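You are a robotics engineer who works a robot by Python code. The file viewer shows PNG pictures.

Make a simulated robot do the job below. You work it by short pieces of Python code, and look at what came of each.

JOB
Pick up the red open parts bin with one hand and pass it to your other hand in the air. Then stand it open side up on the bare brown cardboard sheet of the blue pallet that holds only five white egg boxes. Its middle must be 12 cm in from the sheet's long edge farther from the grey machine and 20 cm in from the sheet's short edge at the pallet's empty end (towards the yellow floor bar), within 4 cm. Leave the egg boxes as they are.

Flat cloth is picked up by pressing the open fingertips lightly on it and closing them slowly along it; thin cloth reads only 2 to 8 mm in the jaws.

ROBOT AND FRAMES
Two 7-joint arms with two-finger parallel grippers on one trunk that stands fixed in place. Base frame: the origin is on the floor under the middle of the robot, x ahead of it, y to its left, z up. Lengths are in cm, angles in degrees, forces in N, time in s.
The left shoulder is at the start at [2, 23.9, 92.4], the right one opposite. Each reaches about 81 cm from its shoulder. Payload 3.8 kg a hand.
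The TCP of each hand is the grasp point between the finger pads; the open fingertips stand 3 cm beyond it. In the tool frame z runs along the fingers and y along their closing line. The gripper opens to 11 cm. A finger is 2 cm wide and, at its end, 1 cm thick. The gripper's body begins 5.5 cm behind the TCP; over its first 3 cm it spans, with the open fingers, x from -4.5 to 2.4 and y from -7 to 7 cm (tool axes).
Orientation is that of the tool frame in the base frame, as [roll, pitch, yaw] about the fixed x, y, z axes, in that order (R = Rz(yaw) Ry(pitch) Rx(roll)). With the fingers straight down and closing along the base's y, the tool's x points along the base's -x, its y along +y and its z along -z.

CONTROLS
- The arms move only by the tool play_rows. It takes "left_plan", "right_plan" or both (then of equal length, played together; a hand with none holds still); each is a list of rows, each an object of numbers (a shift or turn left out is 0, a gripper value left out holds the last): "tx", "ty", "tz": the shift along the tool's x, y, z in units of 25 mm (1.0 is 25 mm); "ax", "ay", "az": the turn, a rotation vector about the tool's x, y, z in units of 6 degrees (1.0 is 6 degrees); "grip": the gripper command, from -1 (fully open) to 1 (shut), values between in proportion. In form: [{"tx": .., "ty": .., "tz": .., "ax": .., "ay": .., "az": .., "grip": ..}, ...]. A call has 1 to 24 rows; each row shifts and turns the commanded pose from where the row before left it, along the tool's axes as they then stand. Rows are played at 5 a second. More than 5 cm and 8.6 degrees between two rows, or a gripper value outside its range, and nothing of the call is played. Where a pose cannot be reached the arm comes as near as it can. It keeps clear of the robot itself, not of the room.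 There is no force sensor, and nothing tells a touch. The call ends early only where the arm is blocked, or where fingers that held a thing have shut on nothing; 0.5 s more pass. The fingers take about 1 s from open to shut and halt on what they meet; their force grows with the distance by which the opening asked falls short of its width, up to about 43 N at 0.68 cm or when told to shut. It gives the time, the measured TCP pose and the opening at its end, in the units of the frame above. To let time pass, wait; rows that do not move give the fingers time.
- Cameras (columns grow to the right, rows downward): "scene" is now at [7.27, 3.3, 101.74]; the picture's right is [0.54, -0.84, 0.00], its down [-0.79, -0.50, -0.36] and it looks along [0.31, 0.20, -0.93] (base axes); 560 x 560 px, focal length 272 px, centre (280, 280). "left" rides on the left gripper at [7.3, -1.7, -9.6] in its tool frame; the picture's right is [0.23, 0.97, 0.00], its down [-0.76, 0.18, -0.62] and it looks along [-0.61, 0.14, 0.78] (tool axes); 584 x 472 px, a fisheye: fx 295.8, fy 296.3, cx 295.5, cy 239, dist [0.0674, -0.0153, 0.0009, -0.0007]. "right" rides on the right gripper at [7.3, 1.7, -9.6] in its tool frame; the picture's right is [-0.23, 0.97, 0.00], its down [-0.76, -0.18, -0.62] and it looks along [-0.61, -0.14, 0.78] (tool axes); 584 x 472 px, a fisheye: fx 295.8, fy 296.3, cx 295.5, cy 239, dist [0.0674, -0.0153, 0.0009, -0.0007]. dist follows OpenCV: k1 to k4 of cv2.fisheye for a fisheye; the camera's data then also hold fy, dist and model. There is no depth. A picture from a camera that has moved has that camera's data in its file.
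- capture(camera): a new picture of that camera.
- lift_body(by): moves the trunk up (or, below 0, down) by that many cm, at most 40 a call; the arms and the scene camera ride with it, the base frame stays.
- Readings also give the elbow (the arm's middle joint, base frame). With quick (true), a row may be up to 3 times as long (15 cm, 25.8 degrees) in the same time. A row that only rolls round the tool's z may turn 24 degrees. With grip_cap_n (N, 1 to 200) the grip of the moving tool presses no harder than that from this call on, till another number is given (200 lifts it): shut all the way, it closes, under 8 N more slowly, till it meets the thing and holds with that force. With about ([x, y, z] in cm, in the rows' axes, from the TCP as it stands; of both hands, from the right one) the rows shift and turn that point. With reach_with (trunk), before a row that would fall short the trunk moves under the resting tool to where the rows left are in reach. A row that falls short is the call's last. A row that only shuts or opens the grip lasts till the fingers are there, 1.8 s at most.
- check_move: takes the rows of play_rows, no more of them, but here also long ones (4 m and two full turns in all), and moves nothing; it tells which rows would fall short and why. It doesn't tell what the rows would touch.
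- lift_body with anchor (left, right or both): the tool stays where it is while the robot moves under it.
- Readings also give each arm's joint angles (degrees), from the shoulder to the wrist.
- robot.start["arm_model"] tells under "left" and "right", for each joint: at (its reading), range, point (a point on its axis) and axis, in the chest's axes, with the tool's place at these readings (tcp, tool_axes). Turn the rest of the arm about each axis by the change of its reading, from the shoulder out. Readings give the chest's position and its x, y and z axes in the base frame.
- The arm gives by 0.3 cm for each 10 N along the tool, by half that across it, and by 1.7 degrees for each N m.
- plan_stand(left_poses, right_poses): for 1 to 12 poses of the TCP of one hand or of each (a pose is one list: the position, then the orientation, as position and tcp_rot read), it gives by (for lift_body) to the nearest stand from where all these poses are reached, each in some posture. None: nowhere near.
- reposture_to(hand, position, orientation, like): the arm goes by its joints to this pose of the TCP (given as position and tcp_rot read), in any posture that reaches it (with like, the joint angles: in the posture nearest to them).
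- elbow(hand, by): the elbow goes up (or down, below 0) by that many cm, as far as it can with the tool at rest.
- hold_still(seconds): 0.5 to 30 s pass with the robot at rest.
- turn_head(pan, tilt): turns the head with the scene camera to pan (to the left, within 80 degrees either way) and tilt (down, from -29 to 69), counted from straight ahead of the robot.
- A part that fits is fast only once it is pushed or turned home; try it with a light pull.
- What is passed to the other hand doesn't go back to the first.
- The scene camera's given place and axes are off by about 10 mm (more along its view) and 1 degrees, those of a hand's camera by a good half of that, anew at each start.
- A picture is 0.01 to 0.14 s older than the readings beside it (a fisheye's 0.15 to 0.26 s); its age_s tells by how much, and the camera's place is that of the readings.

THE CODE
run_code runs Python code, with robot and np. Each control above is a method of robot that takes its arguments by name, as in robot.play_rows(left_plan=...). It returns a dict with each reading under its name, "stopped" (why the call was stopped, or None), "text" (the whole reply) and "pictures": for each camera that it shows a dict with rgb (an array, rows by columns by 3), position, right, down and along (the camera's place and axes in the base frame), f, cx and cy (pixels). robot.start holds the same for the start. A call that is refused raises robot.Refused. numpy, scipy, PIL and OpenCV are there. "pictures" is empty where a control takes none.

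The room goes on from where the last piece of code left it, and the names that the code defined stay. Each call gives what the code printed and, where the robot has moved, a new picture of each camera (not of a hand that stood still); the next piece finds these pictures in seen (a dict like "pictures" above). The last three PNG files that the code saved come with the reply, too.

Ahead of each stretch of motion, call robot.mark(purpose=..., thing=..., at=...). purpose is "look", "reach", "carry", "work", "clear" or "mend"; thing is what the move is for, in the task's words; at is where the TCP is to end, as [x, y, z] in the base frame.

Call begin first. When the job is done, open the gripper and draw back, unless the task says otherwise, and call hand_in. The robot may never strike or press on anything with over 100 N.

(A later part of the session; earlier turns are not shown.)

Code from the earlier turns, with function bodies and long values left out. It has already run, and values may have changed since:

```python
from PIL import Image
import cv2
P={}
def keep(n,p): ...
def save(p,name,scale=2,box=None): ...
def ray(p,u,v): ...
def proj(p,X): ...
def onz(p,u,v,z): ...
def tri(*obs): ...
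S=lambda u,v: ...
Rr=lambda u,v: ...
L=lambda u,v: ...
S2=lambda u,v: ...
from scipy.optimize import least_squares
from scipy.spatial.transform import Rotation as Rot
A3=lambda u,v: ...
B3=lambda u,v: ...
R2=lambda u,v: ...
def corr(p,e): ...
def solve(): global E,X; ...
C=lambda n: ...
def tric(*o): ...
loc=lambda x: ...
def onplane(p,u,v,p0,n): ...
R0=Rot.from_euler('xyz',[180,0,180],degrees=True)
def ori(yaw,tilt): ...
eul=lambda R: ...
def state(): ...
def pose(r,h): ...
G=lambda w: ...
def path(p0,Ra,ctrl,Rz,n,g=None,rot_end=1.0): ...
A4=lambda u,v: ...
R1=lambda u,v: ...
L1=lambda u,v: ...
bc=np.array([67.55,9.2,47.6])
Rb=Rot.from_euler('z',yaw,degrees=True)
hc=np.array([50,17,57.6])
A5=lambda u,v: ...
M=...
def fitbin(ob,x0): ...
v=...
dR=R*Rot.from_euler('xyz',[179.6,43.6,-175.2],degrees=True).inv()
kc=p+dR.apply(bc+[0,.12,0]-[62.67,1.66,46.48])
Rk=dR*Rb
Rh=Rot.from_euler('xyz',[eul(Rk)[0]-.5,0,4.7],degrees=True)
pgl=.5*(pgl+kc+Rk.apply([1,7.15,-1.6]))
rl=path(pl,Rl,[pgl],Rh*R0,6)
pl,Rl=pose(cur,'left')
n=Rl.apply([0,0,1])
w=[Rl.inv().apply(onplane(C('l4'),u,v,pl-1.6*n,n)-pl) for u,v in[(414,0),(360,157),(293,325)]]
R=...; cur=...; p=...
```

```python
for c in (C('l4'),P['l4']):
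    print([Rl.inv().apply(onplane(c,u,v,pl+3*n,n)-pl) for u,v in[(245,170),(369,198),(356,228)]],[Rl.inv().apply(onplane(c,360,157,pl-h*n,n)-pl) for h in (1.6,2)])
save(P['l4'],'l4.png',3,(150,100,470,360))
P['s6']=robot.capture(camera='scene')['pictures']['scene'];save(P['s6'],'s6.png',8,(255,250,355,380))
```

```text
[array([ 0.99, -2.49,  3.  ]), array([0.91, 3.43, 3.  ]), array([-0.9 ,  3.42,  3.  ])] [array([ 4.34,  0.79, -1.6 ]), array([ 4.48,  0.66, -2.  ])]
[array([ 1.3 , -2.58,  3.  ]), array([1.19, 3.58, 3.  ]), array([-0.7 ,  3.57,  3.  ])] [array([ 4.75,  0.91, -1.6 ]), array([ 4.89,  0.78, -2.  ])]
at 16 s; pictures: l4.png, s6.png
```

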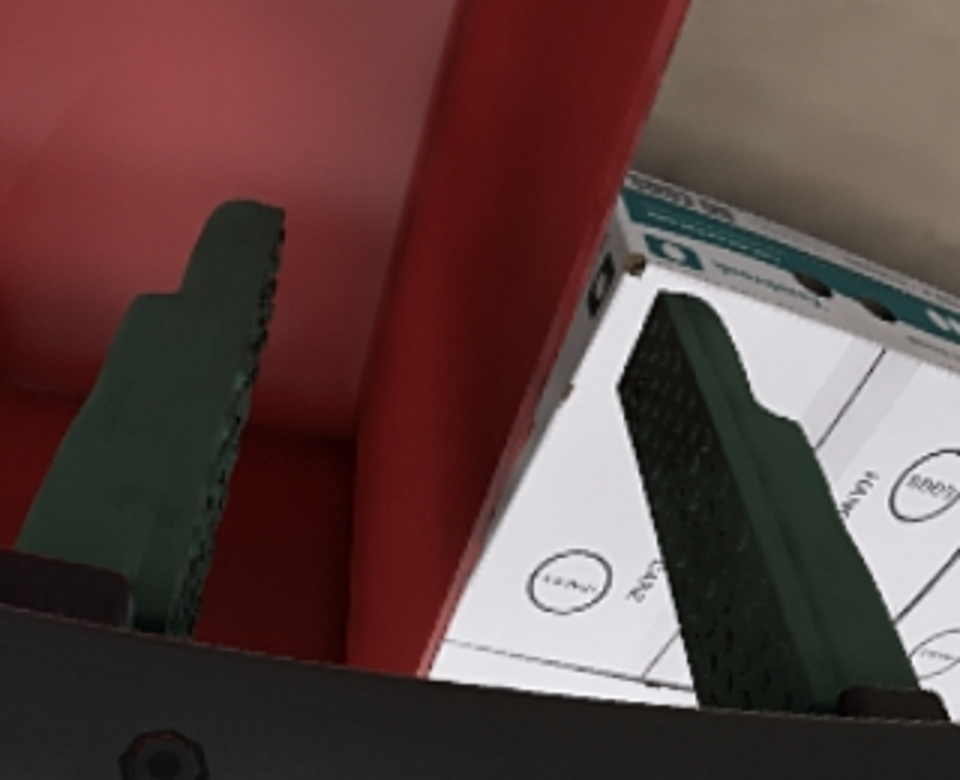

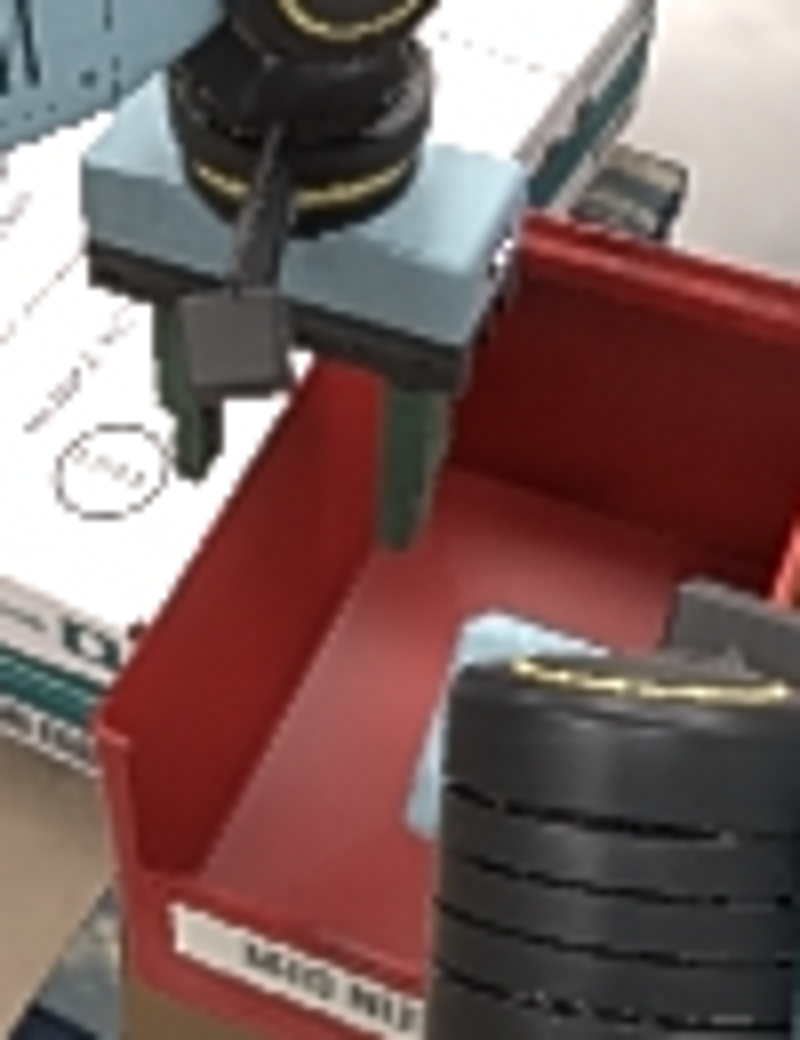

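```python
cur=robot.play_rows(left_plan=[{'grip':1}]);print(cur['text']);held=cur
P['l5']=robot.capture(camera='left')['pictures']['left'];save(P['l5'],'l5.png',1)
P['r5']=robot.capture(camera='right')['pictures']['right'];save(P['r5'],'r5.png',1)
if .15<cur['left_gripper_width']<.7:
    p,R=pose(cur,'right');zt=R.apply([0,0,1]);pe=np.array([41,-7,66.])
    robot.mark(purpose="clear",thing="red open parts bin",at=pe.tolist())
    rr=[{'grip':G(5.5)}]+path(p,R,[p-8*zt,p-13*zt,pe],ori(5,35),10)
    t=robot.check_move(right_plan=rr)['text'];print(t)
    if 'every row' in t:
        cur=robot.play_rows(right_plan=rr);print(cur['text'])
        P['l6']=robot.capture(camera='left')['pictures']['left'];save(P['l6'],'l6.png',1)
```

```text
time_s: 17.1
left_position: [50.71, 24.43, 55.11]
left_tcp_rot: [-177.2, 0.3, -175.2]
left_gripper_width: 0.31
left_joint angles: [49.7, 34.3, -53.7, 80.5, 58.3, -91.9, 39.3]
left_elbow: [24.71, 40.11, 73.85]
right_position: [45.16, 9.24, 55.95]
right_tcp_rot: [-179.7, 43.8, -175.0]
right_gripper_width: 0.29
right_joint angles: [72.5, -2.2, -109.3, 88.3, -152.9, 78.2, -76.2]
right_elbow: [32.24, -19.87, 79.65]
left joints allow a turn about the tool's z of: [220.0, -180.0]
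trunk travel left (down, up): [-0.1, 56.9]
chest position: [-0.0, -0.04, 90.44]
chest axes: [[1.0, 0.0, -0.0002], [0.0, 1.0, -0.0001], [0.0002, 0.0001, 1.0]]
head pan, tilt: [30.0, 43.0]
every row is in reach
time_s: 20.4
left_position: [50.58, 24.41, 54.83]
left_tcp_rot: [-178.6, 0.4, -174.9]
left_gripper_width: 0.3
left_joint angles: [49.9, 33.9, -54.4, 80.4, 57.2, -92.3, 40.1]
left_elbow: [24.47, 39.81, 73.99]
right_position: [40.92, -6.77, 66.22]
right_tcp_rot: [-179.4, 35.6, -174.7]
right_gripper_width: 5.49
right_joint angles: [84.2, 28.9, -102.0, 126.1, -138.6, 85.4, -82.2]
right_elbow: [31.34, -37.12, 87.05]
right joints allow a turn about the tool's z of: [290.0, -130.0]
trunk travel left (down, up): [-0.1, 56.9]
chest position: [0.07, 0.02, 90.47]
chest axes: [[1.0, 0.0, -0.0002], [0.0, 1.0, -0.0001], [0.0002, 0.0001, 1.0]]
head pan, tilt: [30.0, 43.0]
at 20 s; pictures: scene, right, left, l5.png, r5.png, l6.png
```

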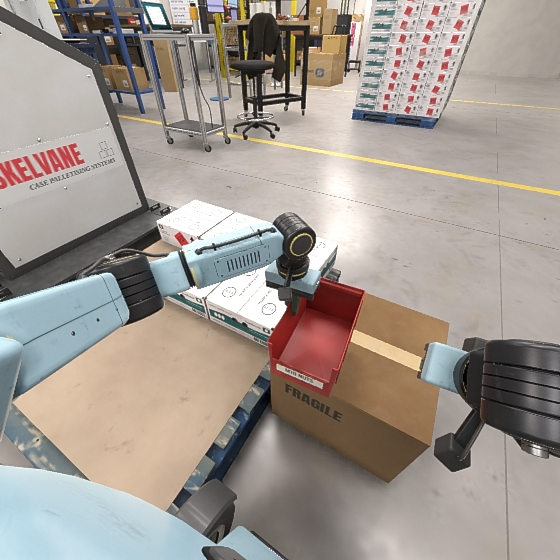

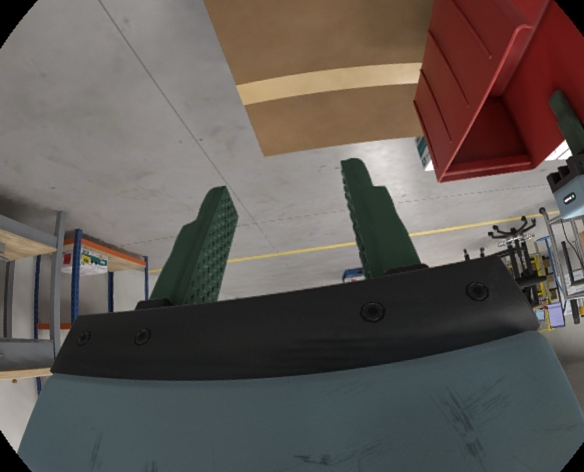

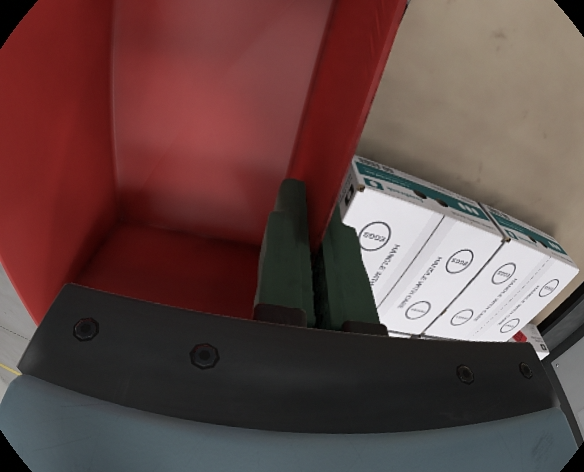

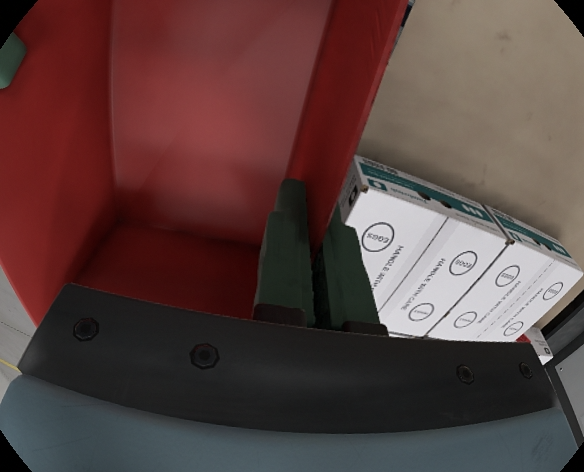

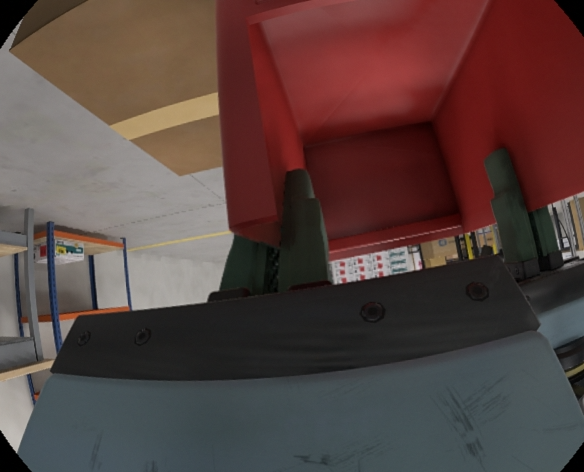

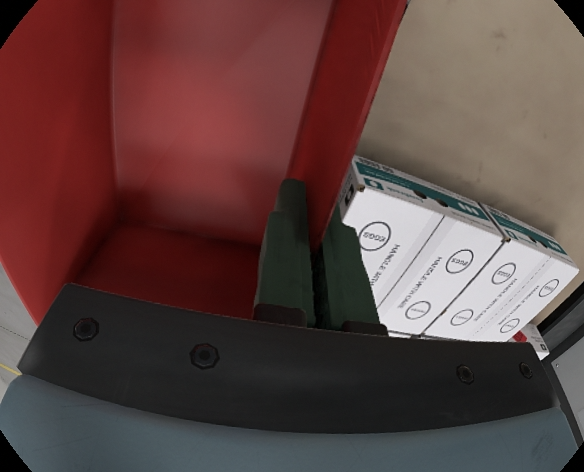

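```python
p,R=pose(held,'right');dR=R*Rot.from_euler('xyz',[179.6,43.6,-175.2],degrees=True).inv()
kc=p+dR.apply(bc+[0,.12,0]-[62.67,1.66,46.48]);Rk=dR*Rb
pl,Rl=pose(held,'left');off=Rl.inv().apply(kc-pl);Rrel=Rl.inv()*Rk;print(off,eul(R0*Rrel))
pl,Rl=pose(cur,'left');P['s7']=seen['scene']
def draw(n,c,Rm,name,box,sc):
    im=np.array(Image.fromarray(P[n]['rgb']).crop(box).resize(((box[2]-box[0])*sc,(box[3]-box[1])*sc),Image.BICUBIC))
    for k in M:
        u=(proj(C(n),c+Rm.apply(M[k]))-box[:2])*sc;cv2.circle(im,tuple(int(x) for x in u),3,(0,255,0),-1)
    Image.fromarray(im).save(name)
draw('s7',pl+Rl.apply(off),Rl*Rrel,'s7.png',(240,240,400,420),5)
Rt=Rrel.inv();tgt=np.array([21.3,47.2,15.1+12.75]);pt=tgt-Rt.apply(off);print(pt,eul(Rt))
pa=pt+[0,0,3]
rl=path(pl,Rl,[[38,47,56],[pa[0],pa[1],52],pa],Rt,20)
t=robot.check_move(left_plan=rl+path(pa,Rt,[pt-[0,0,1]],Rt,3))['text'];print(t)
if 'every row' in t:
    robot.mark(purpose="carry",thing="red open parts bin",at=pt.tolist())
    cur=robot.play_rows(left_plan=rl);print(cur['text'])
    P['s8']=robot.capture(camera='scene')['pictures']['scene'];pl,Rl=pose(cur,'left')
    draw('s8',pl+Rl.apply(off),Rl*Rrel,'s8.png',(40,310,280,530),4)
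```

```text
[ 1.26 -7.55 -1.56] [2.293452618780853, 0.10756075544517138, -0.1776906409450128]
[22.54 54.69 26.  ] [-177.70622131930745, 0.10036332435672367, -179.81814709282438]
every row is in reach
time_s: 25.5
left_position: [22.61, 54.54, 29.05]
left_tcp_rot: [-177.6, 0.0, -179.6]
left_gripper_width: 0.3
left_joint angles: [6.4, 59.4, -55.0, 59.9, 82.5, -36.8, -9.6]
left_elbow: [5.68, 50.3, 72.34]
right_position: [40.93, -6.76, 66.19]
right_tcp_rot: [-179.4, 35.6, -174.7]
right_gripper_width: 5.49
right_joint angles: [84.3, 28.9, -101.9, 126.0, -138.5, 85.4, -82.2]
right_elbow: [31.37, -37.14, 86.99]
left joints allow a turn about the tool's z of: [160.0, -180.0]
trunk travel left (down, up): [-0.1, 56.9]
chest position: [0.04, 0.04, 90.39]
chest axes: [[1.0, 0.0, -0.0001], [0.0, 1.0, -0.0002], [0.0001, 0.0002, 1.0]]
head pan, tilt: [30.0, 43.0]
at 25 s; pictures: scene, left, s7.png, s8.png
```

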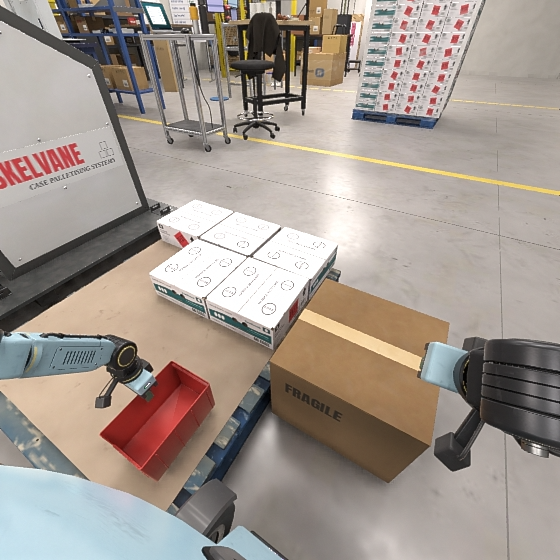

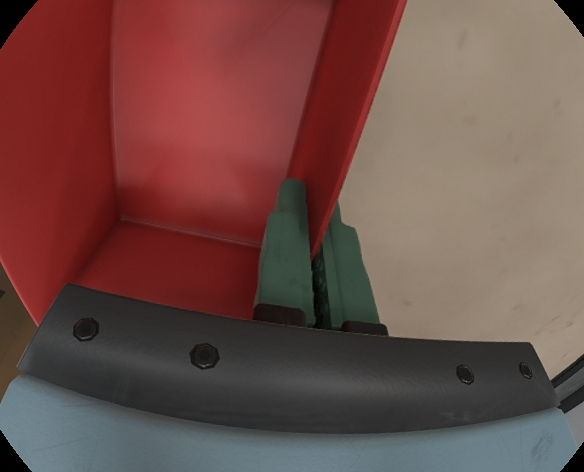

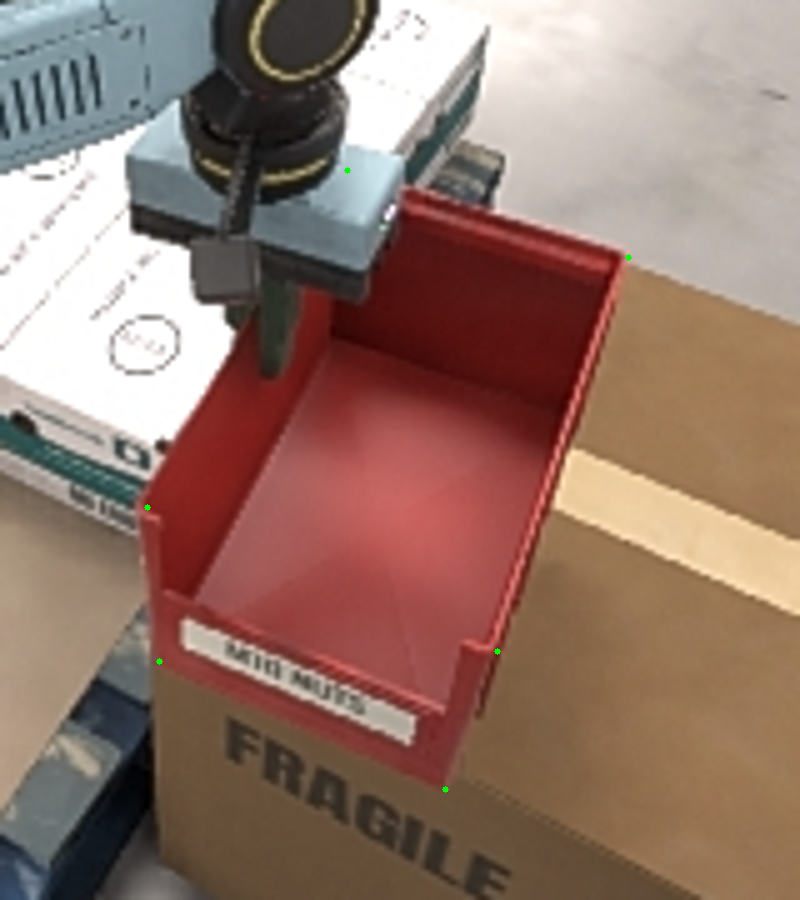

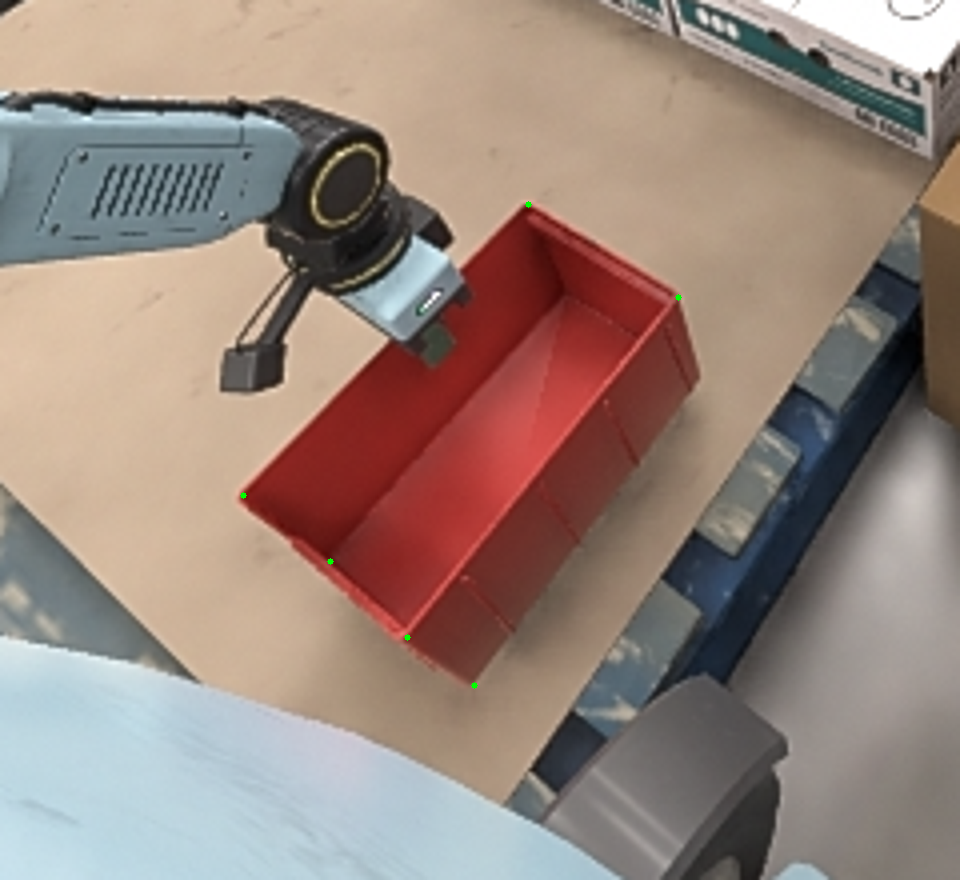

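```python
P['l8']=robot.capture(camera='left')['pictures']['left']
def projN(p,Xs):
    d=Xs-p['position'];x,y,z=d@p['right'],d@p['down'],d@p['along']
    if p.get('model')=='fisheye':
        r=np.hypot(x,y);t=np.arctan2(r,z);k=p['dist'];td=t*(1+k[0]*t**2+k[1]*t**4+k[2]*t**6+k[3]*t**8)
        return p['cx']+p['f']*td*x/r,p['cy']+p['fy']*td*y/r
    return p['cx']+p['f']*x/z,p['cy']+p['f']*y/z
def ortho(n,z,xr,yr,st=.2):
    gx,gy=np.meshgrid(np.arange(xr[1],xr[0],-st),np.arange(yr[1],yr[0],-st),indexing='ij')
    u,v=projN(C(n),np.stack([gx,gy,gx*0+z],-1))
    return cv2.remap(P[n]['rgb'],(u-.5).astype('f4'),(v-.5).astype('f4'),cv2.INTER_CUBIC)
def hp(a):
    g=a.astype('f4').mean(2);g=cv2.GaussianBlur(g,(0,0),1.5)/cv2.GaussianBlur(g,(0,0),10);g-=g.mean();return g/np.linalg.norm(g)
zz=np.arange(12.5,17.6,.1)
for a,b,xr,yr in[('l8','l0',(29,50),(60,85)),('l8','s3',(18,48),(60,85)),('l0','s3',(29,52),(40,85)),('l0','l6',(41,55),(42,80)),('l0','l3',(40,55),(40,75))]:
    c=[(hp(ortho(a,z,xr,yr))*hp(ortho(b,z,xr,yr))).sum() for z in zz];print(a,b,zz[np.argmax(c)].round(1),round(float(max(c)),2))
```

```text
l8 l0 15.7 0.14
l8 s3 14.0 0.13
l0 s3 14.4 0.9
l0 l6 14.5 0.89
l0 l3 13.9 0.89
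at 25 s; pictures: none, as the robot has not moved
```

```python
Image.fromarray(np.hstack([ortho(n,14.5,(10,60),(50,100),.15) for n in('l8','l0','s3')])).save('o.png')
for a,b,xr,yr in[('l8','l0',(29,45),(66,90)),('l8','s3',(15,42),(66,90)),('l8','s3',(15,26),(59,75))]:
    c=[(hp(ortho(a,z,xr,yr))*hp(ortho(b,z,xr,yr))).sum() for z in zz];print(a,b,zz[np.argmax(c)].round(1),round(float(max(c)),2))
```

```text
l8 l0 16.4 0.31
l8 s3 12.5 0.02
l8 s3 15.7 0.53
at 25 s; pictures: o.png
```

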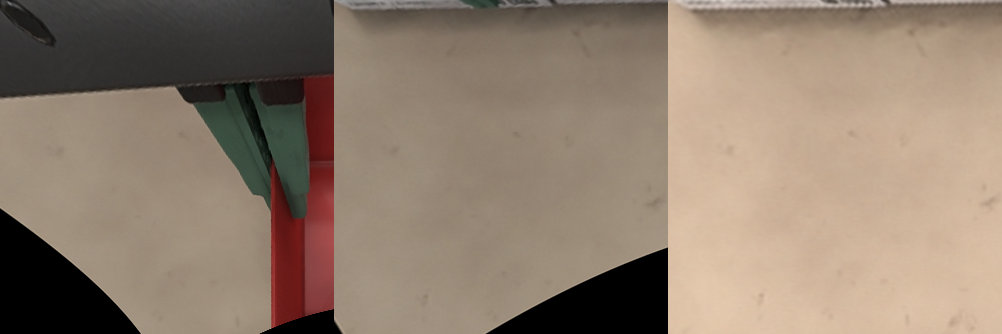

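```python
pl,Rl=pose(cur,'left');pt=np.array([22.5,54.75,25.2])
robot.mark(purpose="carry",thing="red open parts bin",at=pt.tolist())
cur=robot.play_rows(left_plan=path(pa,Rt,[pt],Rt,5));print(cur['text'])
P['s9']=robot.capture(camera='scene')['pictures']['scene'];pl,Rl=pose(cur,'left')
draw('s9',pl+Rl.apply(off),Rl*Rrel,'s9.png',(40,310,280,530),4)
```

```text
time_s: 26.7
left_position: [22.63, 54.54, 25.5]
left_tcp_rot: [-177.5, 0.3, -179.5]
left_gripper_width: 0.3
left_joint angles: [8.8, 50.7, -53.0, 45.3, 86.4, -36.5, -21.2]
left_elbow: [7.47, 47.22, 68.6]
right_position: [40.92, -6.79, 66.21]
right_tcp_rot: [-179.4, 35.6, -174.7]
right_gripper_width: 5.49
right_joint angles: [84.3, 28.9, -101.9, 126.0, -138.5, 85.4, -82.2]
right_elbow: [31.37, -37.14, 86.99]
left joints allow a turn about the tool's z of: [150.0, -190.0]
trunk travel left (down, up): [-0.1, 56.9]
chest position: [0.02, 0.0, 90.41]
chest axes: [[1.0, 0.0, 0.0001], [0.0, 1.0, 0.0003], [-0.0001, -0.0003, 1.0]]
head pan, tilt: [30.0, 43.0]
at 27 s; pictures: scene, left, s9.png
```

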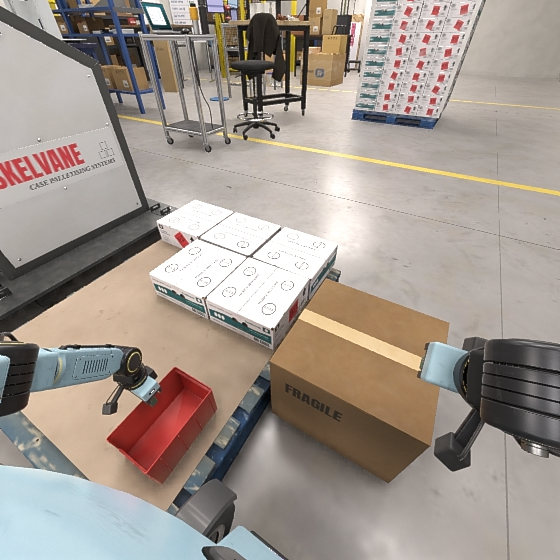

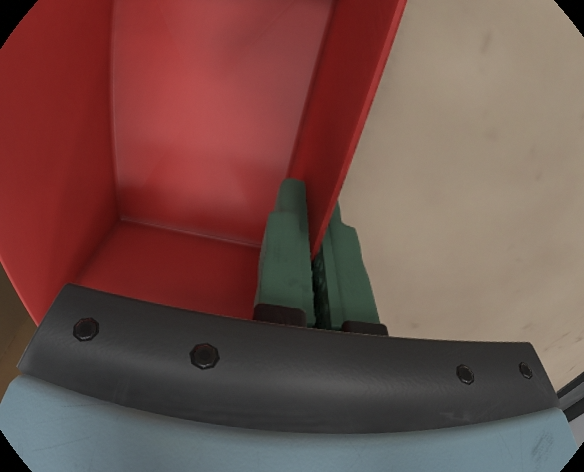

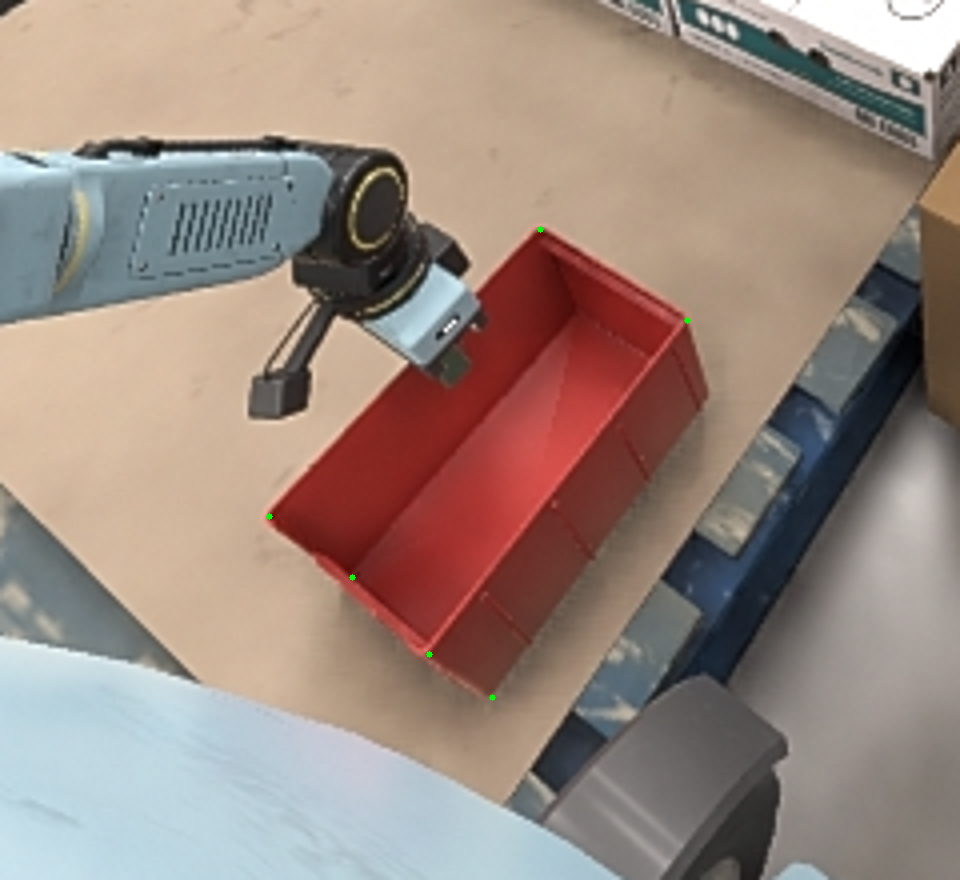

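```python
pl,Rl=pose(cur,'left');pe=np.array([24,56,46.])
robot.mark(purpose="clear",thing="red open parts bin",at=pe.tolist())
rows=path(pl,Rl,[pl+[0,0,12],pe],R0,9)
for r_,w in zip(rows[4:],(7,8.5,10,11,11)): r_['grip']=G(w)
cur=robot.play_rows(left_plan=[{'grip':G(5.5)}]+rows);print(cur['text'])
cur=robot.hold_still(seconds=0.5)
P['s10']=robot.capture(camera='scene')['pictures']['scene'];save(P['s10'],'s10.png',4,(0,310,280,530))
```

```text
time_s: 30.1
left_position: [24.04, 55.87, 45.77]
left_tcp_rot: [-179.6, -0.3, 179.8]
left_gripper_width: 11.0
left_joint angles: [6.4, 87.8, -54.4, 93.6, 83.3, -42.7, 7.3]
left_elbow: [4.18, 55.8, 87.03]
right_position: [40.93, -6.77, 66.2]
right_tcp_rot: [-179.4, 35.6, -174.7]
right_gripper_width: 5.49
right_joint angles: [84.3, 28.9, -101.9, 126.1, -138.5, 85.4, -82.2]
right_elbow: [31.37, -37.14, 86.99]
left joints allow a turn about the tool's z of: [180.0, -160.0]
trunk travel left (down, up): [-0.1, 56.9]
chest position: [0.03, 0.02, 90.37]
chest axes: [[1.0, 0.0, 0.0], [0.0, 1.0, 0.0], [0.0, 0.0, 1.0]]
head pan, tilt: [30.0, 43.0]
at 31 s; pictures: scene, left, s10.png
```

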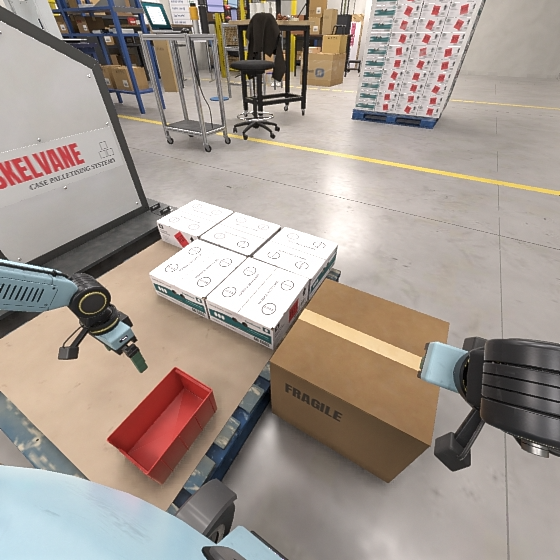

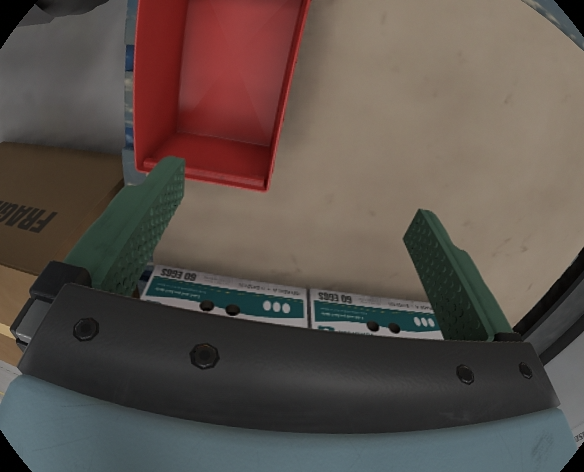

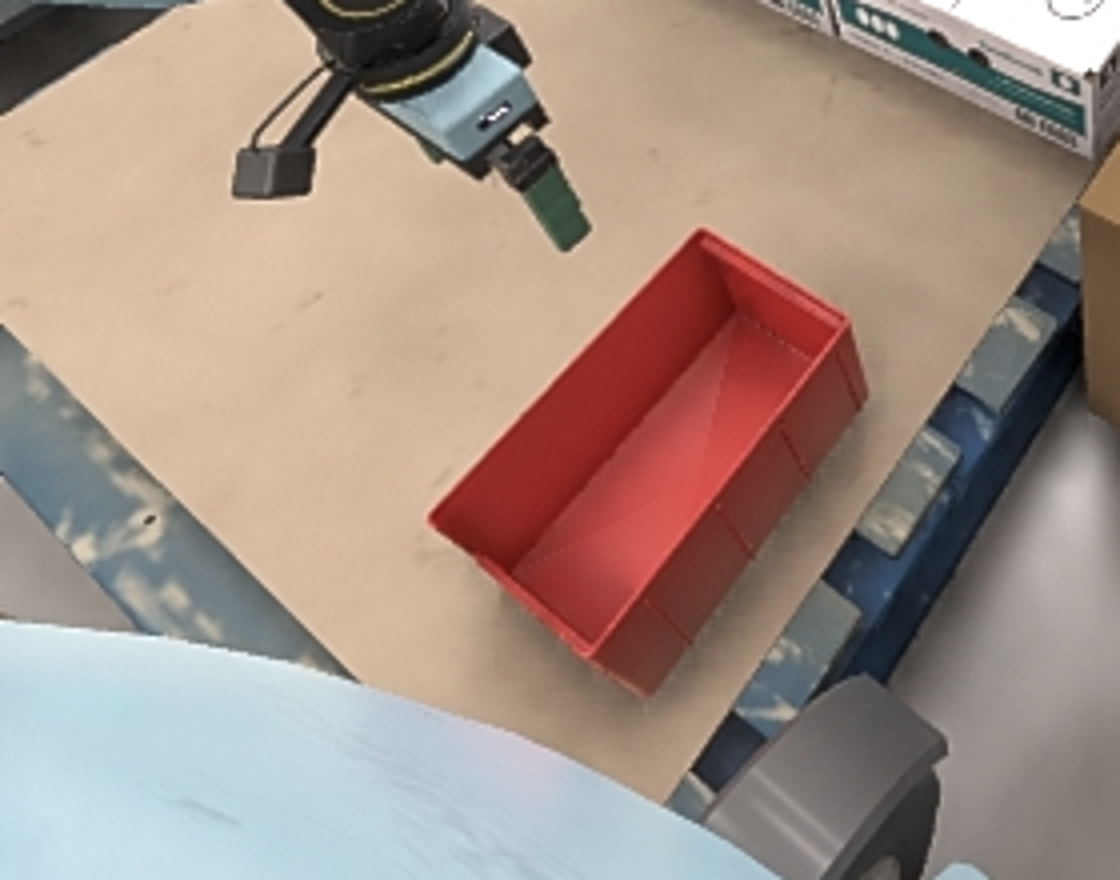

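```python
f=lambda pts,z:np.array([onz(C('s10'),u/4,310+v/4,z) for u,v in pts])
rim=f([(701,228),(850,320),(588,657),(428,519)],27.3);sh=f([(2,326),(180,502),(358,680)],14.5);lg=f([(668,800),(860,525),(1075,205)],14.5)
print(rim,sh,lg);c=rim.mean(0);print('from short',c[0]-sh[:,0].mean(),'from long',c[1]-lg[:2,1].mean())
```

```text
[[32.93 54.41 27.3 ]
 [33.04 39.86 27.3 ]
 [10.05 39.72 27.3 ]
 [ 9.95 54.19 27.3 ]] [[  1.13 106.18  14.5 ]
 [  1.27  79.41  14.5 ]
 [  1.32  57.79  14.5 ]] [[ 7.28 35.26 14.5 ]
 [25.24 35.01 14.5 ]
 [55.25 35.24 14.5 ]]
from short 20.25464428439986 from long 11.90684315242816
at 31 s; pictures: none, as the robot has not moved
```

Request:
hand_in()

```text
Handed in.
```

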